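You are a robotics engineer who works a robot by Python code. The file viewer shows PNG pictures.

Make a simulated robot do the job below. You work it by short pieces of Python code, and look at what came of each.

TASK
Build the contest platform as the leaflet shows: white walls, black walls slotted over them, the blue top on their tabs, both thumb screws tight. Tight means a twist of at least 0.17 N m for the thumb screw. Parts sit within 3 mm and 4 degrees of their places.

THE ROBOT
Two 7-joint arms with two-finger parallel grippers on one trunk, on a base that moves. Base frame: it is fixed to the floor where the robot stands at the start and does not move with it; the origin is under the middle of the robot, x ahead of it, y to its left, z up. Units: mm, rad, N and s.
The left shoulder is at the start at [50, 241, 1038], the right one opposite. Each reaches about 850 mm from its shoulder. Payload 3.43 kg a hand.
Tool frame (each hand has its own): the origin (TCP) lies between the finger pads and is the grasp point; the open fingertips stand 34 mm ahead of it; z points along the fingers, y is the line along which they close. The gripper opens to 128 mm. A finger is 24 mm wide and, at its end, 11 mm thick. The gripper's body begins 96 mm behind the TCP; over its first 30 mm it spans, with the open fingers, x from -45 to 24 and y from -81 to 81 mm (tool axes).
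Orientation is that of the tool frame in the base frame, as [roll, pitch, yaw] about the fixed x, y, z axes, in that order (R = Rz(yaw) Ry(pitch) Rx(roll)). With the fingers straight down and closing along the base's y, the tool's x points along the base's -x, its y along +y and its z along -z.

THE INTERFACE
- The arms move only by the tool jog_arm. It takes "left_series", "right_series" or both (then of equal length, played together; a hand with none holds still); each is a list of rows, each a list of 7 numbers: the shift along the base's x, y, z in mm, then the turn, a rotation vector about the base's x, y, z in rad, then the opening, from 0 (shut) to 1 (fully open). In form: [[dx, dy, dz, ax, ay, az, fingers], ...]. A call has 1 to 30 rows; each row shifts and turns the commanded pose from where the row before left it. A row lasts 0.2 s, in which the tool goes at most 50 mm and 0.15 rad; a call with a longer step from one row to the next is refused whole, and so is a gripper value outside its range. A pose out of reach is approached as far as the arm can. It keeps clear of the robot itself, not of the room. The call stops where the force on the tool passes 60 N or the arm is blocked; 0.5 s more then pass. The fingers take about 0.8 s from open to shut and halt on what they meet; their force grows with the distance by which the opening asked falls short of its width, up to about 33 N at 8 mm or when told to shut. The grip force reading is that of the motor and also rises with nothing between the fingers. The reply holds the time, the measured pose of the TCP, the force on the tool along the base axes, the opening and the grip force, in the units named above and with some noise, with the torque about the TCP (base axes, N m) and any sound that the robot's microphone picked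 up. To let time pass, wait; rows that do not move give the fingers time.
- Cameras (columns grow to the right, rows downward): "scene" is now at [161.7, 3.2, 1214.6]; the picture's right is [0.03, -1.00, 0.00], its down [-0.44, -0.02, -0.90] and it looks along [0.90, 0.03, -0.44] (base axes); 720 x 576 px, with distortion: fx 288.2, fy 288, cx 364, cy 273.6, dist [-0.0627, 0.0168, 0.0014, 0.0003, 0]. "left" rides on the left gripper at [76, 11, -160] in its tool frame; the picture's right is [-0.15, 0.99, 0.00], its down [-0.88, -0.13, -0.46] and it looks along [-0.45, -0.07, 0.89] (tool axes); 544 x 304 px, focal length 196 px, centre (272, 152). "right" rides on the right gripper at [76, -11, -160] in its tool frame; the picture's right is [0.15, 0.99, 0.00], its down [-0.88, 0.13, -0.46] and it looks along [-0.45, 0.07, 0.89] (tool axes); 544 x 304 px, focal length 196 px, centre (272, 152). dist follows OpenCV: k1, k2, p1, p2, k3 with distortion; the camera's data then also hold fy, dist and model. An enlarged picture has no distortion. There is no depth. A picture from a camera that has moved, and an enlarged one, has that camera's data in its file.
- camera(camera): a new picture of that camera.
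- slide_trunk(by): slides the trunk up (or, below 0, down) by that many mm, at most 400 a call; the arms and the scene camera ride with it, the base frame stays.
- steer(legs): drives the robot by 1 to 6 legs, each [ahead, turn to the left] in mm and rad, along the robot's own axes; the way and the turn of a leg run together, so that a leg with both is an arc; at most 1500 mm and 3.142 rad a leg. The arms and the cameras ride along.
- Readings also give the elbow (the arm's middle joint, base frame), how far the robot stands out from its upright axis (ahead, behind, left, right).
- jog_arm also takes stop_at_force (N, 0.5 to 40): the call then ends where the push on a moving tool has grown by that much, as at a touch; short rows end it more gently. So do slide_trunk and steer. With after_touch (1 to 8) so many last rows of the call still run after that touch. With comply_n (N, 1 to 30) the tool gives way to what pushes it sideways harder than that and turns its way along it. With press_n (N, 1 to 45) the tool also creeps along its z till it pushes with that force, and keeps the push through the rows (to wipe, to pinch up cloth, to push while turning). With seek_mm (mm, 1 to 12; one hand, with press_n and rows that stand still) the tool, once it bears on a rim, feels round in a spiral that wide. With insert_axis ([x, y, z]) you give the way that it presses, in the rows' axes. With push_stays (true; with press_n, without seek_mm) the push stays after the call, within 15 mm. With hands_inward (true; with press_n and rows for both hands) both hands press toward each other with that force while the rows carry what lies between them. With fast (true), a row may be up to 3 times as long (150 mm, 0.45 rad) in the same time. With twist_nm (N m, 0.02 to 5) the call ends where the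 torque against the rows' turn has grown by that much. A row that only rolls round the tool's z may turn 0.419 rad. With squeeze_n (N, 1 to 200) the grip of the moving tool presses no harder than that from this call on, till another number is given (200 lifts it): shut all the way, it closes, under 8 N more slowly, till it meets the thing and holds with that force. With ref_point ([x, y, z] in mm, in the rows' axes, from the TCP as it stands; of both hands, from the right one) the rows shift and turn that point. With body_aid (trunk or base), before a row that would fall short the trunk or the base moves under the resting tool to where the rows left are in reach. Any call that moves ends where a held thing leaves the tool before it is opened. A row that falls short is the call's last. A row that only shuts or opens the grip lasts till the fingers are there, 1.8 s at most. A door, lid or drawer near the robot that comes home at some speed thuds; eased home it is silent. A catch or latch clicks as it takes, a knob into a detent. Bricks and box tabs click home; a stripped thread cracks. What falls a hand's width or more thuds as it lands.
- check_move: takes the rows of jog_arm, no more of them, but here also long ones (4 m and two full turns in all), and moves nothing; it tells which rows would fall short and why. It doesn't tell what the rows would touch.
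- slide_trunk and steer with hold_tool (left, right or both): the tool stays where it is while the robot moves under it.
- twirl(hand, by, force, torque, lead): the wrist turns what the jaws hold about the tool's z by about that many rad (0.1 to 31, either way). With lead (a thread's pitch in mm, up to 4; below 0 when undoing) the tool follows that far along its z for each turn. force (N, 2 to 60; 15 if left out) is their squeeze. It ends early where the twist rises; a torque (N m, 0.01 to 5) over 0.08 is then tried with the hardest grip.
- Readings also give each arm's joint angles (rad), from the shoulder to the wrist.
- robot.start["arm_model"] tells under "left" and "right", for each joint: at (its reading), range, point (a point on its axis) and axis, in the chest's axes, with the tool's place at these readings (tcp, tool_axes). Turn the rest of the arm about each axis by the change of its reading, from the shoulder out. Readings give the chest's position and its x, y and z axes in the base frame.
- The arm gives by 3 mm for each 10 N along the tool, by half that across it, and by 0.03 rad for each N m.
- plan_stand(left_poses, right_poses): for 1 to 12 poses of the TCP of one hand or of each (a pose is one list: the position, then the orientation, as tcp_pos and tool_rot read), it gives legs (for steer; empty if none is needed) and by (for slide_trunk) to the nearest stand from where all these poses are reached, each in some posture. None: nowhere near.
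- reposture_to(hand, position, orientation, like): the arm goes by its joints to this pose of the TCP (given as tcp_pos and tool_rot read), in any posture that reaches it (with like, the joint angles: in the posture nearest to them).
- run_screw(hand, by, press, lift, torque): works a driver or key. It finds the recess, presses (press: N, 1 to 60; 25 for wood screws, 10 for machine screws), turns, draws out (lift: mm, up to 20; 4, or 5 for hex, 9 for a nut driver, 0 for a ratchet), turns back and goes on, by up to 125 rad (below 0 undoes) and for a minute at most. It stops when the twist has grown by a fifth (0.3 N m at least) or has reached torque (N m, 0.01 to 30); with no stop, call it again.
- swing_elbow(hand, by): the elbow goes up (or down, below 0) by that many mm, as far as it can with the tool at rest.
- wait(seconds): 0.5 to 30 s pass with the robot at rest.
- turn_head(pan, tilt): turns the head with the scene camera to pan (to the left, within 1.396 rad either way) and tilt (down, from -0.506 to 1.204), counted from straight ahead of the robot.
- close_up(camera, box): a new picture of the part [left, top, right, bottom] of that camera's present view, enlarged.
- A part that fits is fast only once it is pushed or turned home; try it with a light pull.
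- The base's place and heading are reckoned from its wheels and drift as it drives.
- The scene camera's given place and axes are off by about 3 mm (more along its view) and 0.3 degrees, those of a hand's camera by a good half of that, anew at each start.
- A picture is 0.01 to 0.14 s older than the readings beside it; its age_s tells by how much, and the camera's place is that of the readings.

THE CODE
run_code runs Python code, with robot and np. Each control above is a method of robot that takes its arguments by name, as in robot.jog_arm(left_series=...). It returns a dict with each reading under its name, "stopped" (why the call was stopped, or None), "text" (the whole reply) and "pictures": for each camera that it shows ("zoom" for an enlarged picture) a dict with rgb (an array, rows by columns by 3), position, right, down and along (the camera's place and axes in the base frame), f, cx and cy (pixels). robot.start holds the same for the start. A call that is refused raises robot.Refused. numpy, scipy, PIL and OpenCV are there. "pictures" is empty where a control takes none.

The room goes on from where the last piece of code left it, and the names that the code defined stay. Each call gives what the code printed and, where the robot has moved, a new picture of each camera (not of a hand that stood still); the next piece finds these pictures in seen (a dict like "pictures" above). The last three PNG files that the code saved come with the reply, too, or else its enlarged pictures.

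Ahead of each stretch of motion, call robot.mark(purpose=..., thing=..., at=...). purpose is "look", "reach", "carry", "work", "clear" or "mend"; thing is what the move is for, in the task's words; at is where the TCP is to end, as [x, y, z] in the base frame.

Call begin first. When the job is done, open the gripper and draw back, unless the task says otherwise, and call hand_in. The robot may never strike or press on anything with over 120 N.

Request:
begin()

```text
The code runs in /workdir/runs/start0.
time_s: 0.0
left_tcp_pos: [349.0, 131.1, 1078.5]
left_tool_rot: [-3.14, 0.0, -3.142]
left_contact_force: [0.5, 0.4, 0.0]
left_ft_torque: [-0.01, 0.01, 0.02]
left_gripper_width: 127.9
left_finger_force: 0.1
left_joint angles: [2.084, 0.562, -1.271, 1.749, 2.154, -2.011, 1.389]
left_elbow: [282.6, 389.6, 1176.6]
right_tcp_pos: [420.9, -132.7, 1079.9]
right_tool_rot: [-3.14, 0.001, -3.141]
right_contact_force: [-0.1, 0.0, -0.1]
right_ft_torque: [0.01, 0.01, 0.02]
right_gripper_width: 128.1
right_finger_force: 0.1
right_joint angles: [2.082, 0.49, -1.379, 1.492, -1.112, 2.011, -1.99]
right_elbow: [297.5, -371.3, 1179.6]
trunk travel left (down, up): [-209.0, 192.0]
robot x, y, heading: [2.0, 1.6, 0.002]
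stands out: [465.0, 280.0, 457.0, 437.0]
chest position: [0.1, 0.9, 1036.7]
chest axes: [[1.0, 0.0, 0.0], [0.0, 1.0, 0.0], [0.0, 0.0, 1.0]]
head pan, tilt: [0.035, 0.457]
at 0 s; pictures: scene, right, left
```

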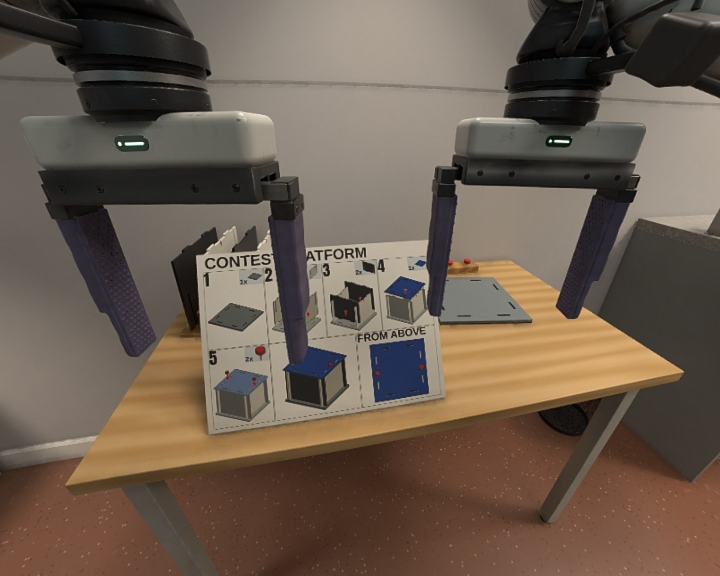

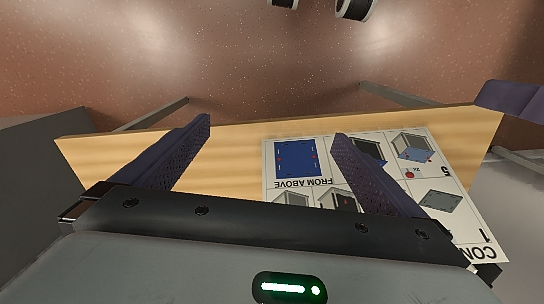

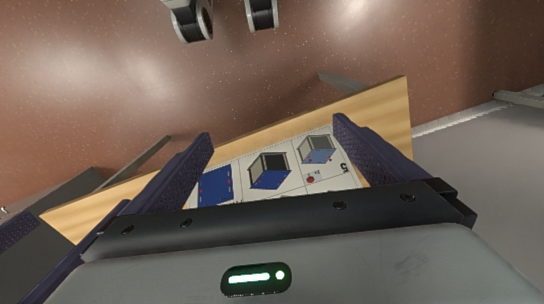

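```python
from PIL import Image
import cv2
def save(p,name,scale=1):
    im=Image.fromarray(p['rgb'])
    if scale!=1: im=im.resize((int(im.width*scale),int(im.height*scale)),Image.LANCZOS)
    im.save(name)
print(robot.start.keys())
print(robot.start['arm_model'])
for i,b in enumerate([[190,230,330,342],[320,230,460,342],[195,325,335,437]]):
    r=robot.close_up(camera='scene',box=b)
    p=r['pictures']['zoom']; print({k:v for k,v in p.items() if k!='rgb'},p['rgb'].shape)
    save(p,f'z{i}.png')
```

```text
dict_keys(['stopped', 'text', 'time_s', 'left_tcp_pos', 'left_tool_rot', 'left_contact_force', 'left_ft_torque', 'left_gripper_width', 'left_finger_force', 'left_joint angles', 'left_elbow', 'right_tcp_pos', 'right_tool_rot', 'right_contact_force', 'right_ft_torque', 'right_gripper_width', 'right_finger_force', 'right_joint angles', 'right_elbow', 'trunk travel left (down, up)', 'robot x, y, heading', 'stands out', 'chest position', 'chest axes', 'head pan, tilt', 'pictures', 'arm_model'])
{'left': {'at': [2.08357, 0.56165, -1.27095, 1.74917, 2.15426, -2.0101, 1.38981], 'range': [[-1.15192, 2.96706], [-0.40143, 2.56563], [-2.56563, 2.56563], [0.03491, 2.51327], [-2.86234, 2.86234], [-2.00713, 2.00713], [-3.00197, 3.00197]], 'point': [[50.0, 176.7, 0.0], [50.0, 241.1, 0.0], [118.6, 290.7, 38.6], [284.6, 390.1, 138.9], [315.8, 312.2, 189.7], [349.1, 130.6, 276.4], [349.1, 130.6, 221.4]], 'axis': [[0.0, -1.0, 0.0], [-0.4906, 0.0, 0.8714], [-0.7375, -0.5326, -0.4152], [0.6058, -0.25, -0.7553], [-0.163, 0.8903, -0.4253], [-0.9837, -0.18, 0.0001], [0.0001, 0.0001, 1.0]], 'slides': [False, False, False, False, False, False, False], 'tcp': [349.0, 130.6, 40.4], 'tool_axes': [[-1.0, 0.0, 0.0001], [0.0, 1.0, -0.0001], [-0.0001, -0.0001, -1.0]]}, 'right': {'at': [2.0827, 0.49061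, -1.37898, 1.49313, -1.11195, 2.00992, -1.98933], 'range': [[-1.15192, 2.96706], [-0.40143, 2.56563], [-2.56563, 2.56563], [0.03491, 2.51327], [-2.86234, 2.86234], [-2.00713, 2.00713], [-3.00197, 3.00197]], 'point': [[50.0, -176.8, 0.0], [50.0, -241.2, 0.0], [121.5, -285.0, 40.2], [294.6, -369.9, 141.8], [344.8, -301.3, 190.6], [420.0, -132.6, 277.3], [420.0, -132.6, 222.3]], 'axis': [[0.0, -1.0, 0.0], [0.4898, 0.0, -0.8718], [0.769, -0.4711, 0.432], [-0.5591, -0.1681, 0.8119], [0.3686, 0.8267, 0.425], [-0.9134, 0.407, 0.0007], [-0.0007, 0.0001, -1.0]], 'slides': [False, False, False, False, False, False, False], 'tcp': [419.9, -132.6, 41.3], 'tool_axes': [[-1.0, 0.0006, 0.0007], [0.0006, 1.0, 0.0001], [-0.0007, 0.0001, -1.0]]}}
{'position': array([ 161.7,    3.2, 1214.6]), 'right': array([ 0.0349, -0.9994,  0.    ]), 'down': array([-0.4411, -0.0154, -0.8973]), 'along': array([ 0.8968,  0.0313, -0.4414]), 'f': 1438.1, 'cx': 889.7, 'cy': 226.7, 'age_s': 0.046} (579, 720, 3)
{'position': array([ 161.7,    3.2, 1214.6]), 'right': array([ 0.0349, -0.9994,  0.    ]), 'down': array([-0.4411, -0.0154, -0.8973]), 'along': array([ 0.8968,  0.0313, -0.4414]), 'f': 1471.0, 'cx': 225.4, 'cy': 225.5, 'age_s': 0.046} (579, 720, 3)
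{'position': array([ 161.7,    3.2, 1214.6]), 'right': array([ 0.0349, -0.9994,  0.    ]), 'down': array([-0.4411, -0.0154, -0.8973]), 'along': array([ 0.8968,  0.0313, -0.4414]), 'f': 1417.6, 'cx': 862.3, 'cy': -253.6, 'age_s': 0.046} (579, 720, 3)
at 0 s; pictures: z0.png, z1.png, z2.png
```

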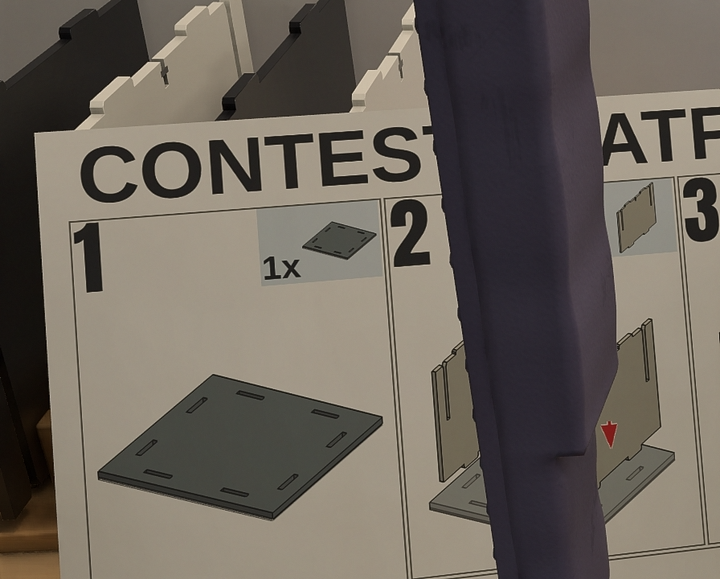

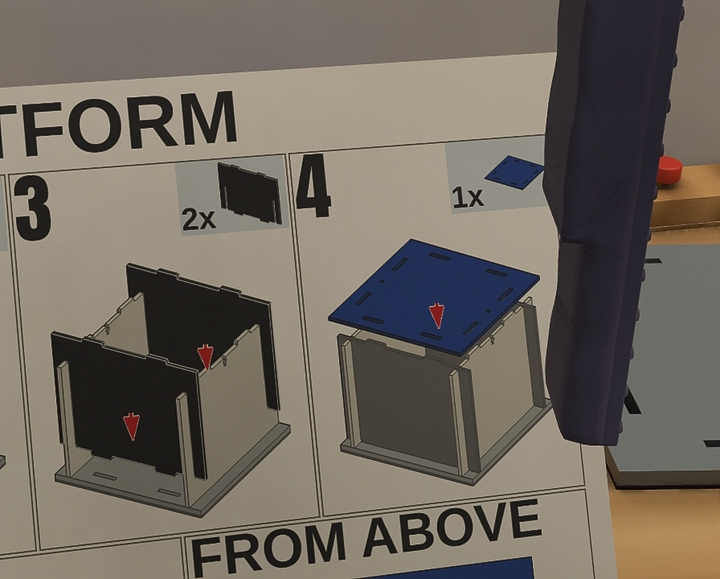

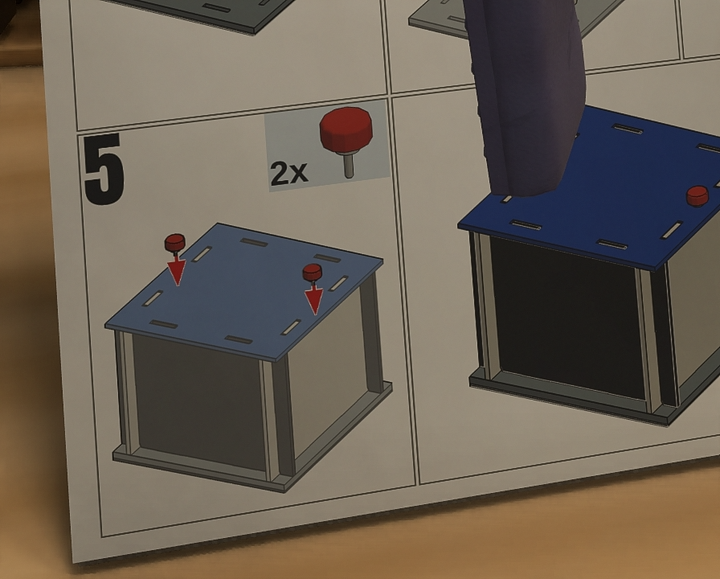

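```python
for i,b in enumerate([[340,320,460,416],[425,240,545,336],[160,210,320,338]]):
    r=robot.close_up(camera='scene',box=b)
    p=r['pictures']['zoom']; print({k:v for k,v in p.items() if k!='rgb'},p['rgb'].shape)
    save(p,f'z{i}.png')
```

```text
{'position': array([ 161.7,    3.2, 1214.6]), 'right': array([ 0.0349, -0.9994,  0.    ]), 'down': array([-0.4411, -0.0154, -0.8973]), 'along': array([ 0.8968,  0.0313, -0.4414]), 'f': 1689.8, 'cx': 144.3, 'cy': -272.8, 'age_s': 0.046} (579, 720, 3)
{'position': array([ 161.7,    3.2, 1214.6]), 'right': array([ 0.0349, -0.9994,  0.    ]), 'down': array([-0.4411, -0.0154, -0.8973]), 'along': array([ 0.8968,  0.0313, -0.4414]), 'f': 1668.5, 'cx': -354.2, 'cy': 204.7, 'age_s': 0.046} (579, 720, 3)
{'position': array([ 161.7,    3.2, 1214.6]), 'right': array([ 0.0349, -0.9994,  0.    ]), 'down': array([-0.4411, -0.0154, -0.8973]), 'along': array([ 0.8968,  0.0313, -0.4414]), 'f': 1244.4, 'cx': 910.3, 'cy': 288.6, 'age_s': 0.046} (579, 720, 3)
at 0 s; pictures: z0.png, z1.png, z2.png
```

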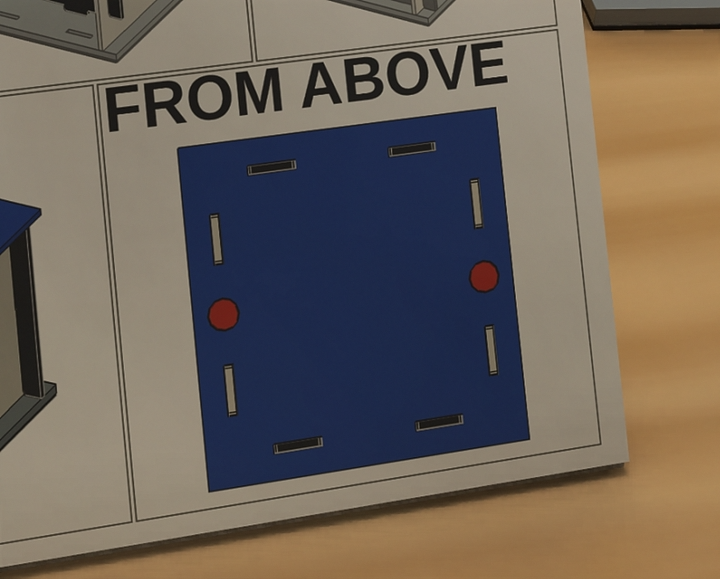

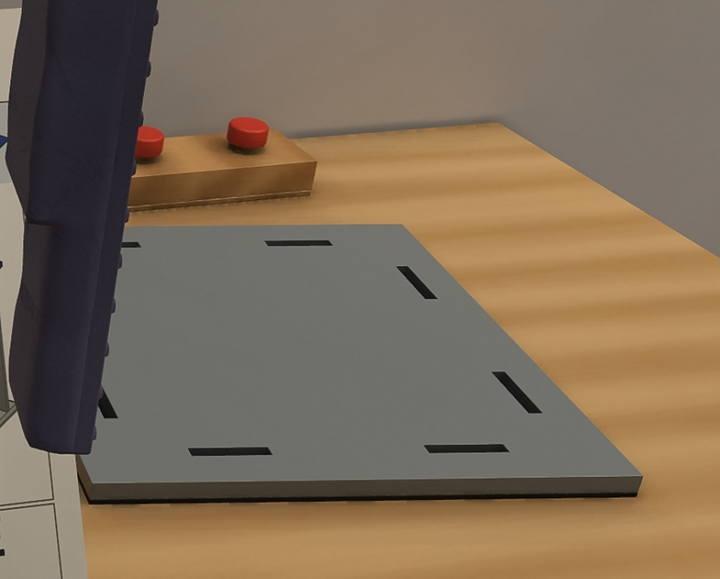

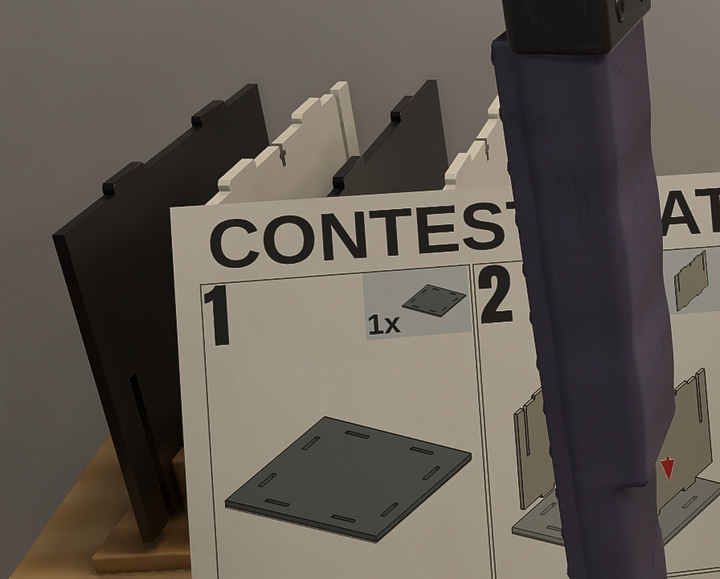

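```python
from scipy.spatial.transform import Rotation as Rot
np.set_printoptions(precision=3,suppress=True,linewidth=160)
def ray(p,u,v):
    if 'dist' in p and p['dist'] is not None:
        K=np.array([[p['f'],0,p['cx']],[0,p.get('fy',p['f']),p['cy']],[0,0,1.]])
        x,y=cv2.undistortPointsIter(np.array([[[u,v]]],float),K,np.array(p['dist'],float),None,None,(3,100,1e-9))[0,0]
    else:
        x=(u-p['cx'])/p['f']; y=(v-p['cy'])/p['f']
    d=x*np.array(p['right'])+y*np.array(p['down'])+np.array(p['along'])
    return np.array(p['position'],float),d/np.linalg.norm(d)
def onz(p,u,v,z):
    o,d=ray(p,u,v); return o+d*(z-o[2])/d[2]
def tri(*obs):
    A=np.zeros((3,3));b=np.zeros(3);R=[]
    for p,u,v in obs:
        o,d=ray(p,u,v);M=np.eye(3)-np.outer(d,d);A+=M;b+=M@o;R.append((o,M))
    X=np.linalg.solve(A,b)
    return X,[round(float(np.linalg.norm(M@(X-o))),2) for o,M in R]
def proj(p,X):
    X=np.atleast_2d(X).astype(float)-np.array(p['position'])
    z=X@np.array(p['along']);x=X@np.array(p['right'])/z;y=X@np.array(p['down'])/z
    if 'dist' in p and p['dist'] is not None:
        k1,k2,p1,p2,k3=p['dist'];r2=x*x+y*y;s=1+k1*r2+k2*r2*r2+k3*r2**3
        x,y=x*s+2*p1*x*y+p2*(r2+2*x*x),y*s+p1*(r2+2*y*y)+2*p2*x*y
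    return np.c_[x*p['f']+p['cx'],y*p.get('fy',p['f'])+p['cy']]
S=robot.start['pictures']
print({k:v for k,v in S['scene'].items() if k!='rgb'})
print(tri((S['scene'],66,486),(S['left'],405,75),(S['right'],503,109)))
print(tri((S['scene'],683,373),(S['right'],54,140)))
print('leaflet fl',tri((S['scene'],209,433),(S['right'],428,127)))
print('leaflet fr',tri((S['scene'],445,396),(S['right'],262,139)))
save(S['right'],'a.png',2.5);save(S['left'],'b.png',2.5);save(S['scene'],'c.png',2)
```

```text
{'position': array([ 161.7,    3.2, 1214.6]), 'right': array([ 0.035, -0.999,  0.   ]), 'down': array([-0.441, -0.015, -0.897]), 'along': array([ 0.897,  0.031, -0.441]), 'f': 288.2, 'cx': 364.0, 'cy': 273.6, 'fy': 288.0, 'dist': array([-0.063,  0.017,  0.001,  0.   ,  0.   ]), 'model': 'radial', 'age_s': 0.046}
(array([374.828, 451.924, 747.452]), [7.05, 9.77, 10.53])
(array([ 653.326, -720.08 ,  729.684]), [0.07, 0.07])
leaflet fl (array([453.824, 272.779, 768.345]), [0.83, 0.83])
leaflet fr (array([ 549.748, -138.848,  765.266]), [1.21, 1.21])
at 0 s; pictures: a.png, b.png, c.png
```

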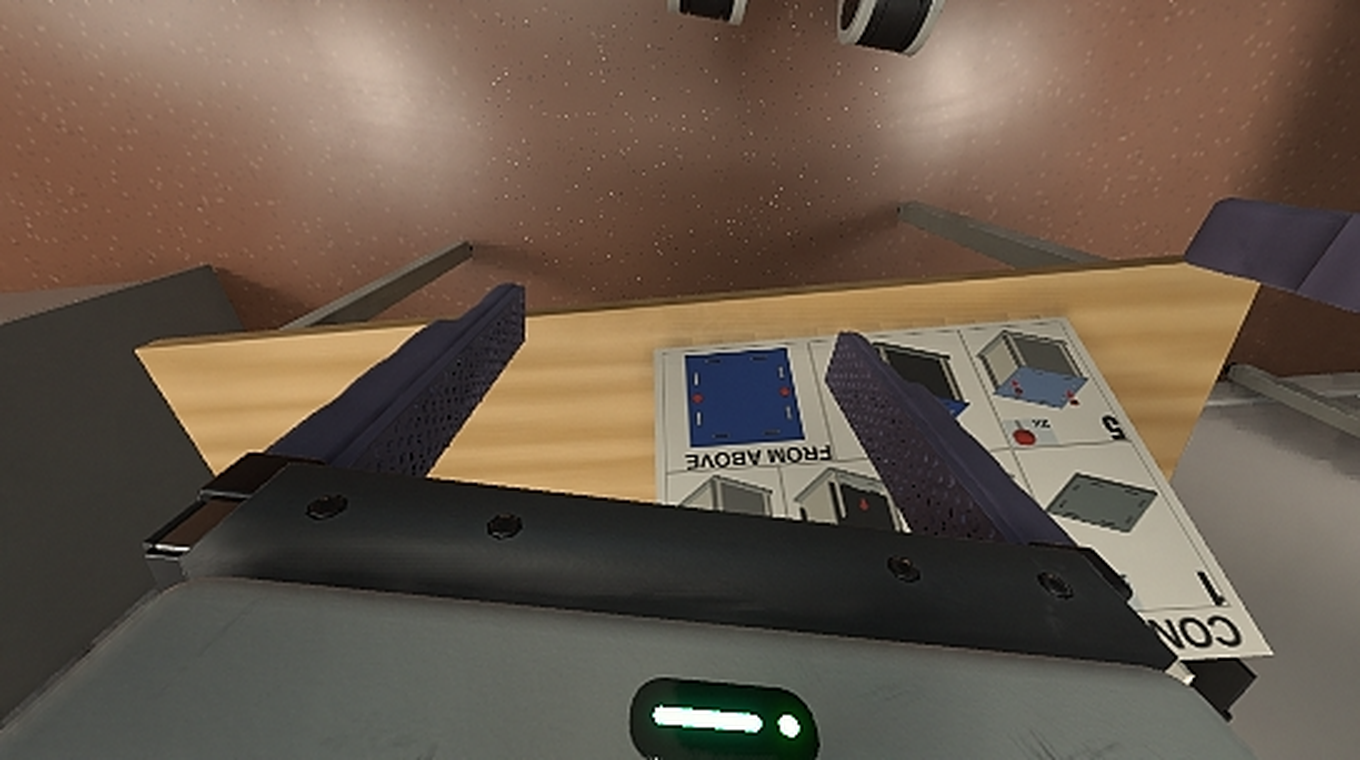

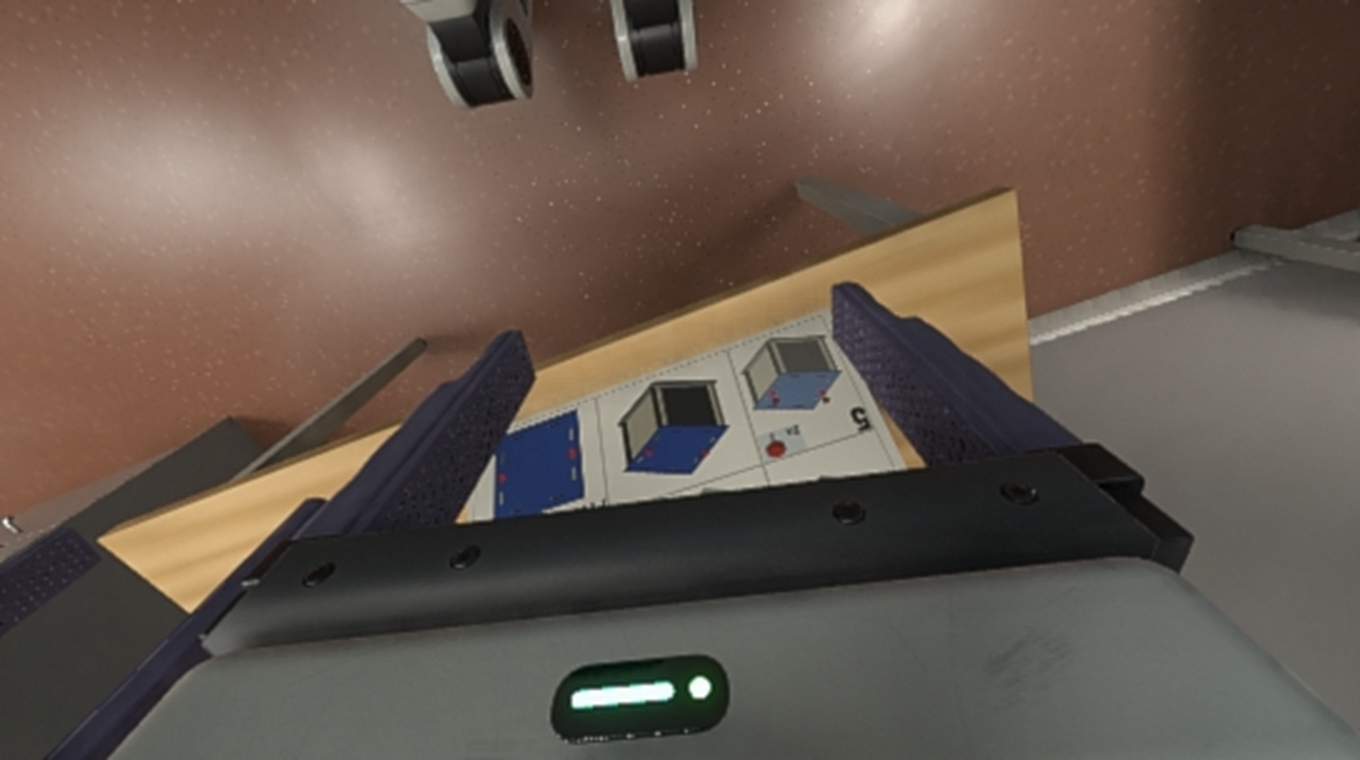

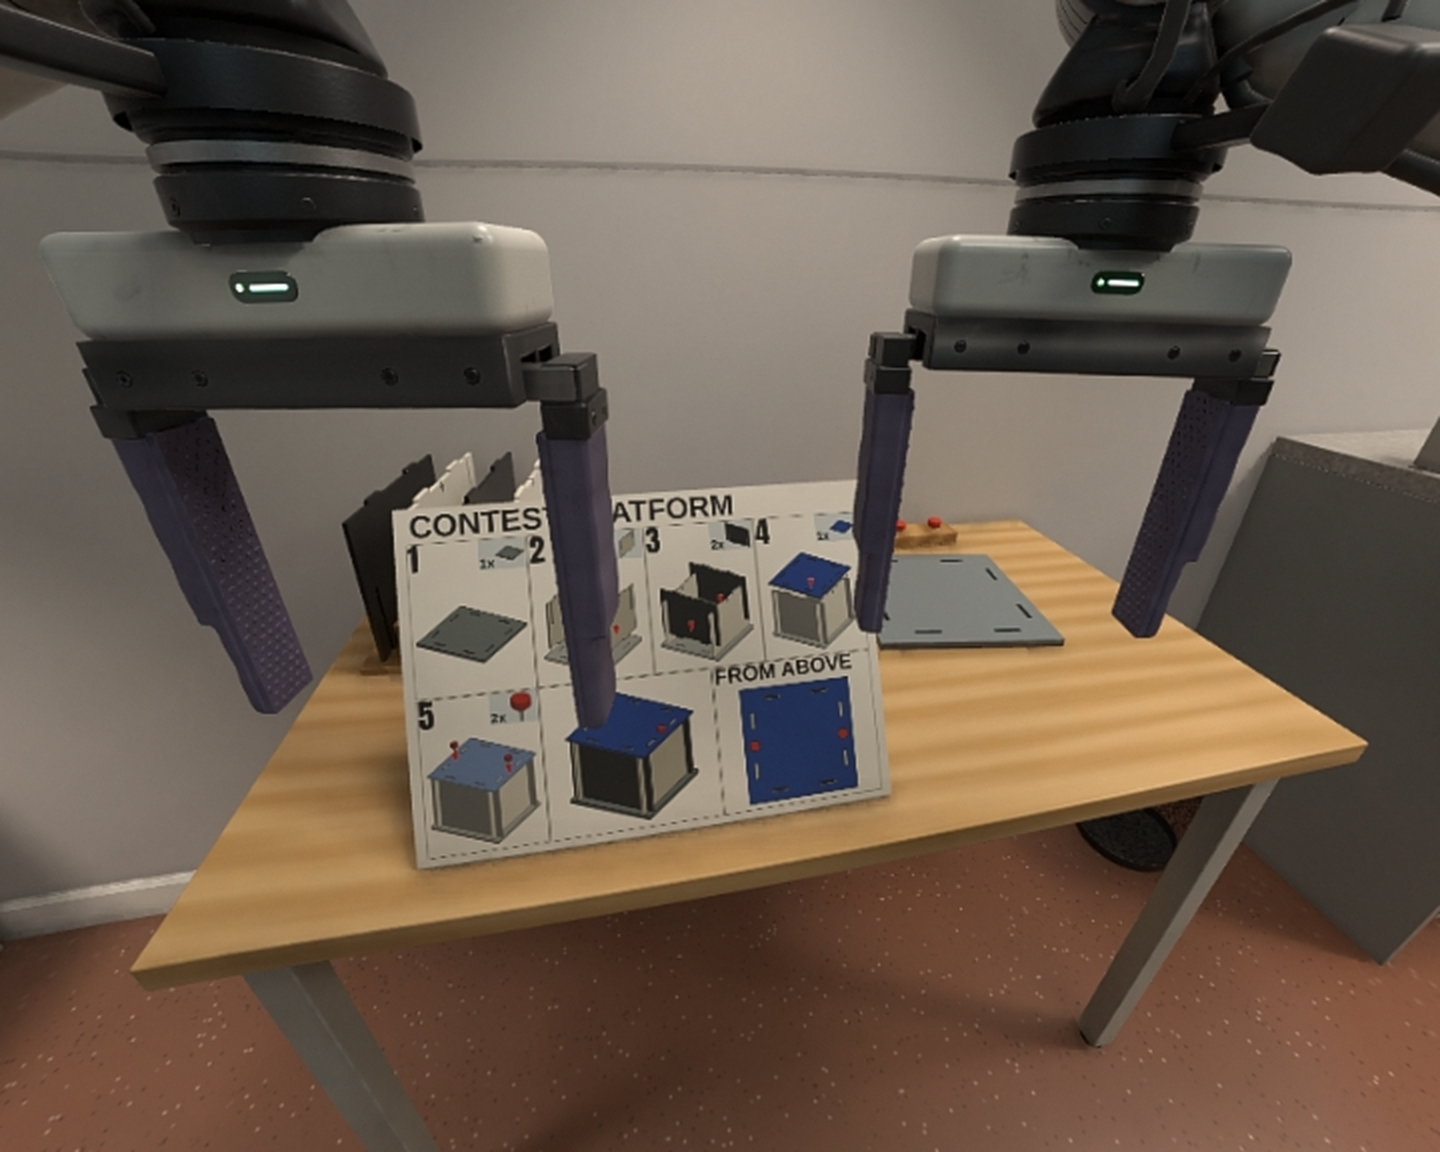

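```python
s=S['scene']
print(tri((S['scene'],66,486),(S['left'],406.5,77)))
print(tri((S['scene'],683,373),(S['left'],39,215.6)))
for n,uv in dict(fl=(66,486),fr=(683,373),br=(511,260),lfl=(209,433),lfr=(445,397),bfl=(439,323),bfr=(532,322),bbr=(493,278),blk=(478,271),rack=(180,337)).items():
    print(n,onz(s,*uv,755))
print('leaf top left',tri((s,196,255),(S['right'],508,262)))
print('black near top',tri((s,171.5,262),(S['right'],502,271)))
print('legs',onz(s,547,522,0),'cabinet',onz(s,692,482,0),onz(s,600,405,0),'wall',onz(s,0,470,0),onz(s,80,458,0))
```

```text
(array([365.561, 437.21 , 768.256]), [3.39, 3.39])
(array([ 645.533, -707.997,  742.237]), [4.05, 4.05])
fl [369.101 452.704 755.   ]
fr [ 627.672 -682.239  755.   ]
br [1242.777 -557.645  755.   ]
lfl [463.283 281.725 755.   ]
lfr [ 557.19  -140.729  755.   ]
bfl [ 801.67  -176.319  755.   ]
bfr [ 812.292 -434.177  755.   ]
bbr [1076.749 -422.625  755.   ]
blk [1132.708 -386.926  755.   ]
rack [714.806 491.006 755.   ]
leaf top left (array([ 605.731,  310.285, 1024.962]), [2.45, 2.45])
black near top (array([708.948, 443.371, 964.885]), [1.92, 1.92])
legs [ 666.013 -626.297    0.   ] cabinet [  811.458 -1273.681     0.   ] [ 1165.221 -1159.398     0.   ] wall [ 758.946 1520.196    0.   ] [ 813.678 1236.9      0.   ]
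at 0 s; pictures: none, as the robot has not moved
```

```python
Z0={}
for n,b in dict(base=[425,240,545,336],rack=[160,215,280,311],rack2=[160,260,280,356],cfr=[620,330,720,410],cfl=[30,440,150,536]).items():
    Z0[n]=robot.close_up(camera='scene',box=b)['pictures']['zoom']
robot.mark(purpose='look',thing='parts behind the leaflet',at=[349,131,1263])
r=robot.slide_trunk(by=185)
print(r['text'])
```

```text
time_s: 2.8
left_tcp_pos: [349.0, 131.3, 1262.9]
left_tool_rot: [-3.14, 0.0, -3.142]
left_contact_force: [-0.4, 0.4, 0.8]
left_ft_torque: [-0.02, 0.0, 0.02]
left_gripper_width: 127.9
left_finger_force: 0.0
left_joint angles: [2.084, 0.564, -1.274, 1.752, 2.154, -2.005, 1.389]
left_elbow: [285.5, 388.7, 1361.8]
right_tcp_pos: [420.2, -133.2, 1263.9]
right_tool_rot: [-3.14, 0.001, -3.141]
right_contact_force: [-0.5, -0.4, 0.4]
right_ft_torque: [-0.05, 0.0, -0.02]
right_gripper_width: 128.1
right_finger_force: 0.1
right_joint angles: [2.08, 0.492, -1.375, 1.496, -1.114, 2.011, -1.988]
right_elbow: [294.6, -369.8, 1363.8]
trunk travel left (down, up): [-394.0, 7.0]
robot x, y, heading: [2.0, 1.6, 0.002]
stands out: [465.0, 280.0, 457.0, 437.0]
chest position: [-0.0, 1.0, 1223.1]
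chest axes: [[1.0, 0.0, -0.0001], [0.0, 1.0, 0.0], [0.0001, 0.0, 1.0]]
head pan, tilt: [0.035, 0.457]
at 3 s; pictures: scene, right, left, 010_zoom.png, 011_zoom.png, 012_zoom.png
```

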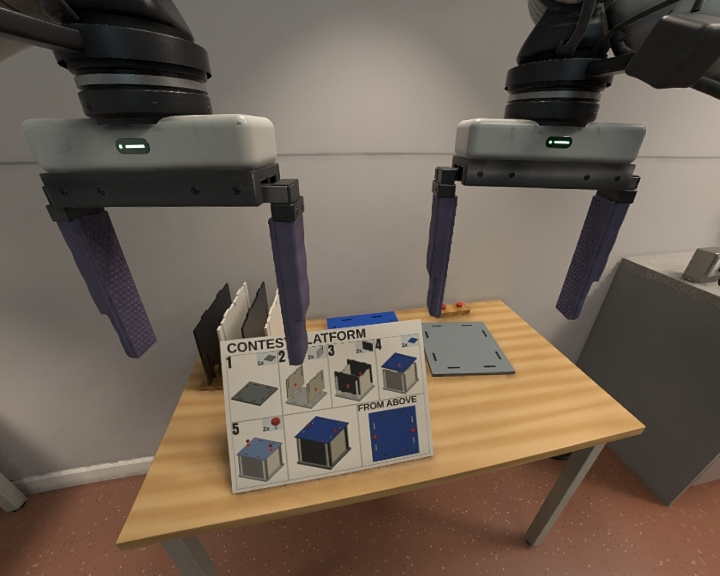

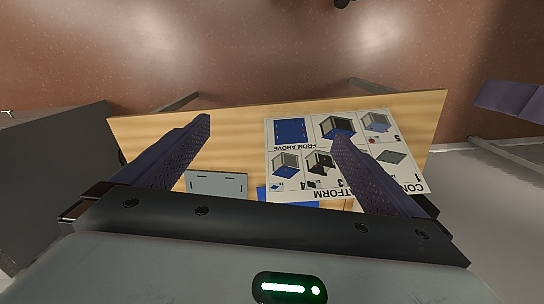

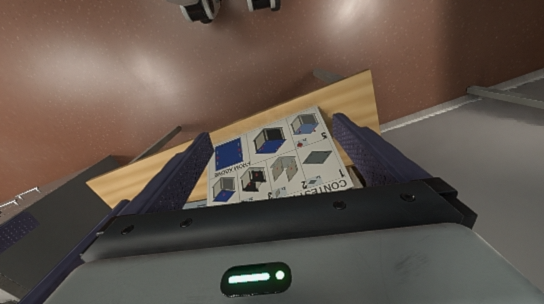

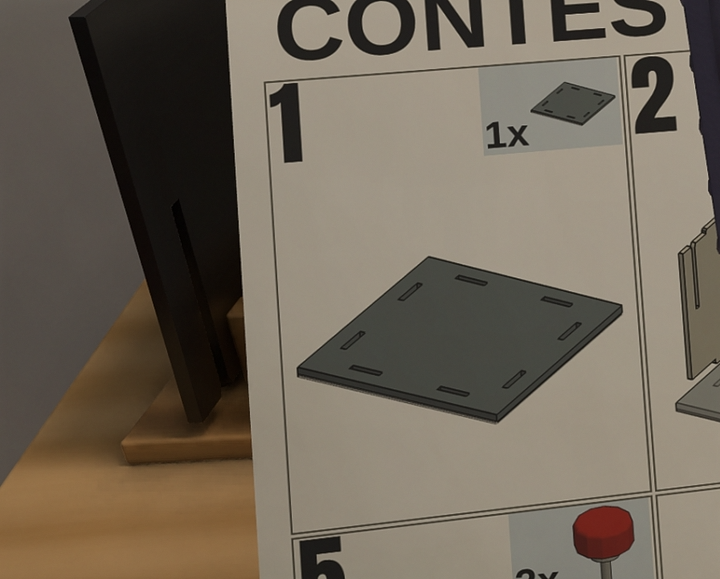

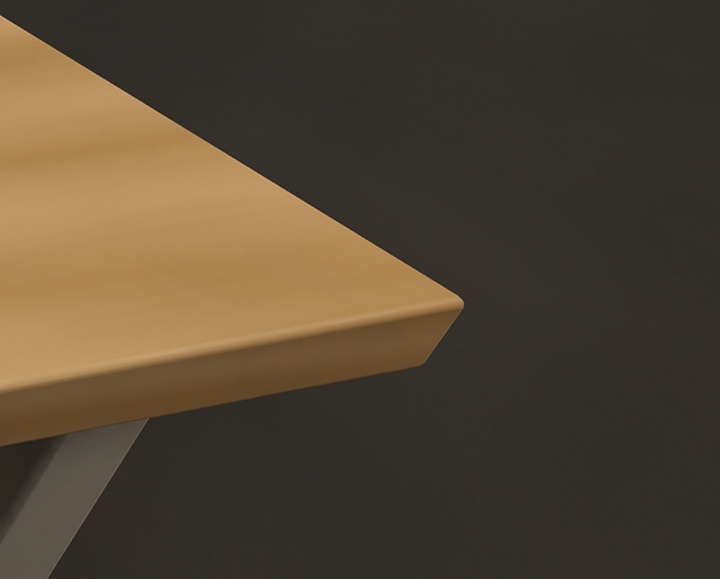

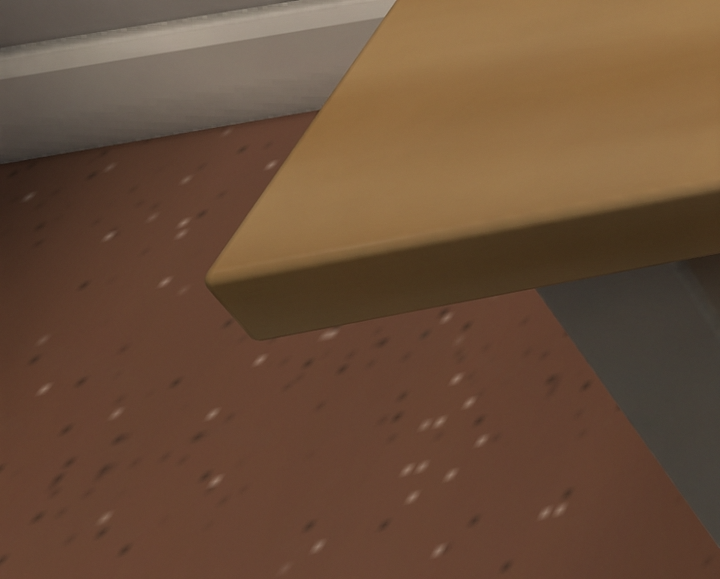

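```python
S1=seen
Z1={}
for n,b in dict(base=[410,290,530,386],rack=[180,270,330,395],blue=[310,285,430,381]).items():
    Z1[n]=robot.close_up(camera='scene',box=b)['pictures']['zoom']
    save(Z1[n],n+'.png')
```

```text
at 3 s; pictures: base.png, rack.png, blue.png
```

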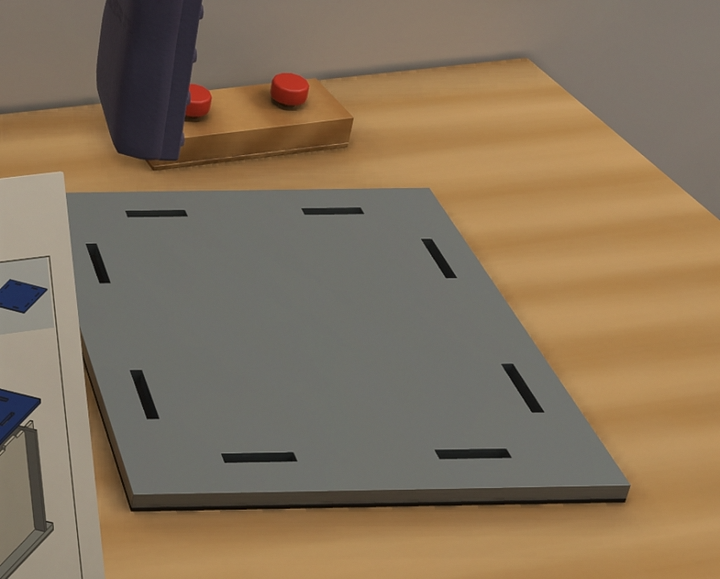

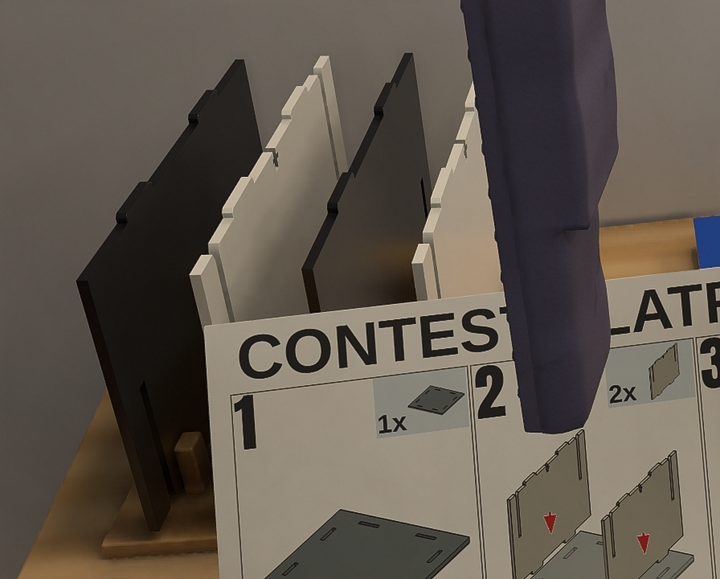

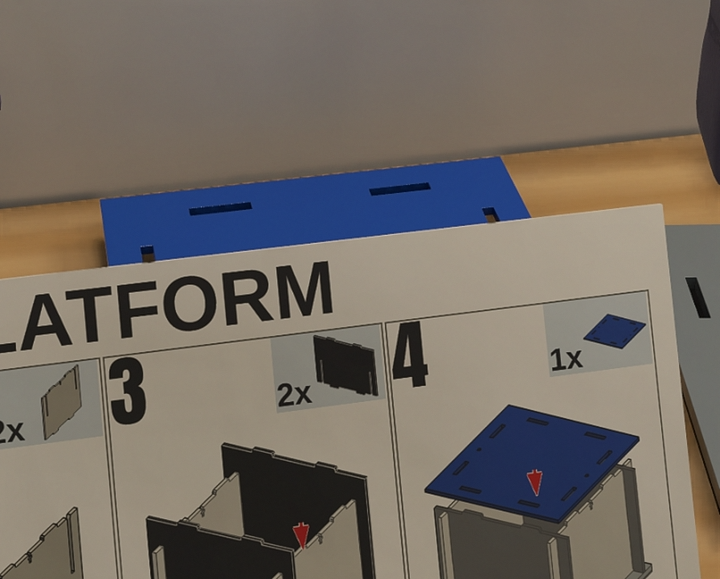

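```python
Z1['leaf']=robot.close_up(camera='scene',box=[275,340,385,420])['pictures']['zoom'];save(Z1['leaf'],'a.png')
Z1['r']=robot.close_up(camera='right',box=[175,140,375,240])['pictures']['zoom'];save(Z1['r'],'b.png',2)
Z1['cfl']=robot.close_up(camera='scene',box=[80,480,200,576])['pictures']['zoom'];save(Z1['cfl'],'c.png')
```

```text
at 3 s; pictures: a.png, b.png, c.png
```

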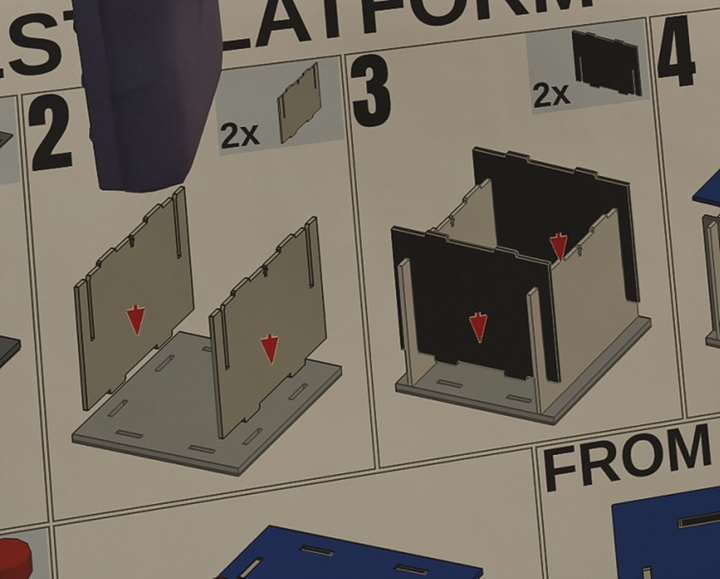

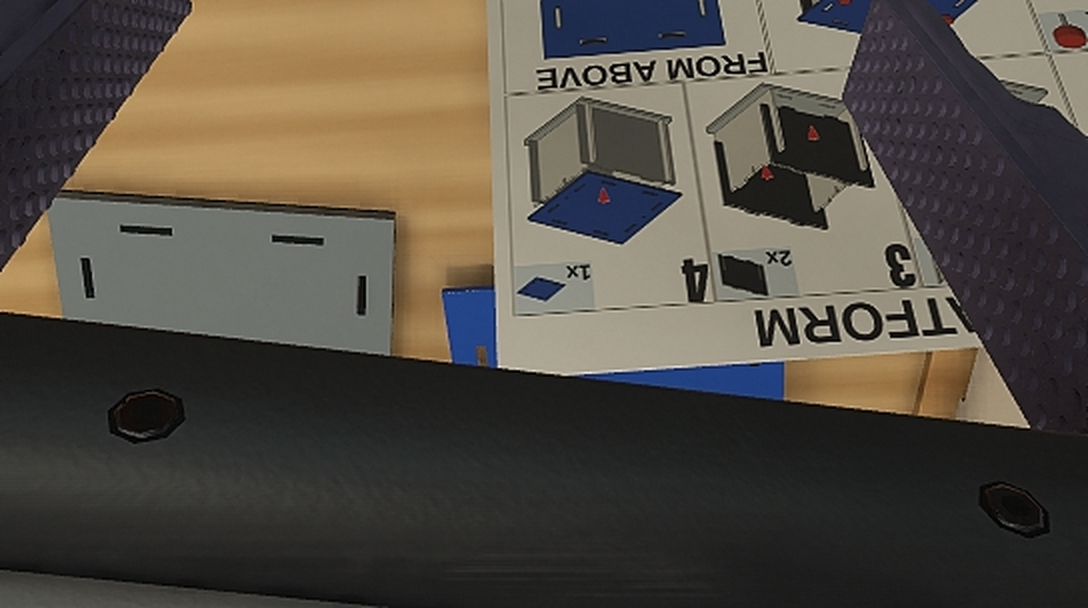

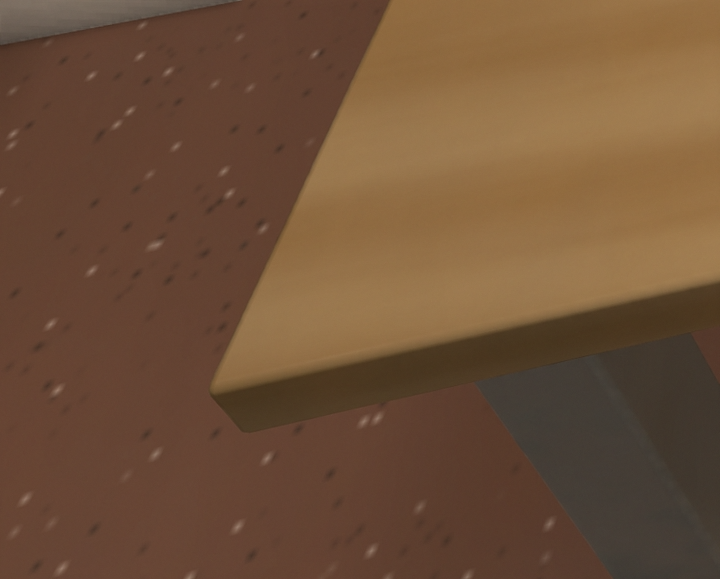

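```python
a,b=Z0['base'],Z1['base']
print('b fr',tri((a,643,476),(b,630,485.5)))
print('b fl',tri((a,93,484),(b,134,494.5)), tri((a,93,484),(b,134,494.5),(Z1['r'],395/2,219/2)))
print('b br',tri((a,403,224.5),(b,429,188)))
print('tbl br',tri((a,500,123),(b,528,58)))
print('screw',tri((a,247.5,124),(b,289.5,82)))
print('tbl fl',tri((Z0['cfl'],206,281),(Z1['cfl'],211,392)))
save(Z0['rack'],'a.png',2);save(Z1['rack'],'b.png',2);save(Z1['base'],'c.png',2)
```

```text
b fr (array([ 794.81 , -421.645,  775.262]), [0.53, 0.53])
b fl (array([ 781.414, -174.297,  774.222]), [0.54, 0.54]) (array([ 785.982, -175.849,  770.355]), [0.56, 0.97, 0.49])
b br (array([1045.34 , -407.236,  774.577]), [0.85, 0.85])
tbl br (array([1228.631, -542.45 ,  761.826]), [0.78, 0.78])
screw (array([1120.841, -334.765,  804.505]), [0.4, 0.4])
tbl fl (array([365.982, 446.906, 762.966]), [0.04, 0.04])
at 3 s; pictures: a.png, b.png, c.png
```

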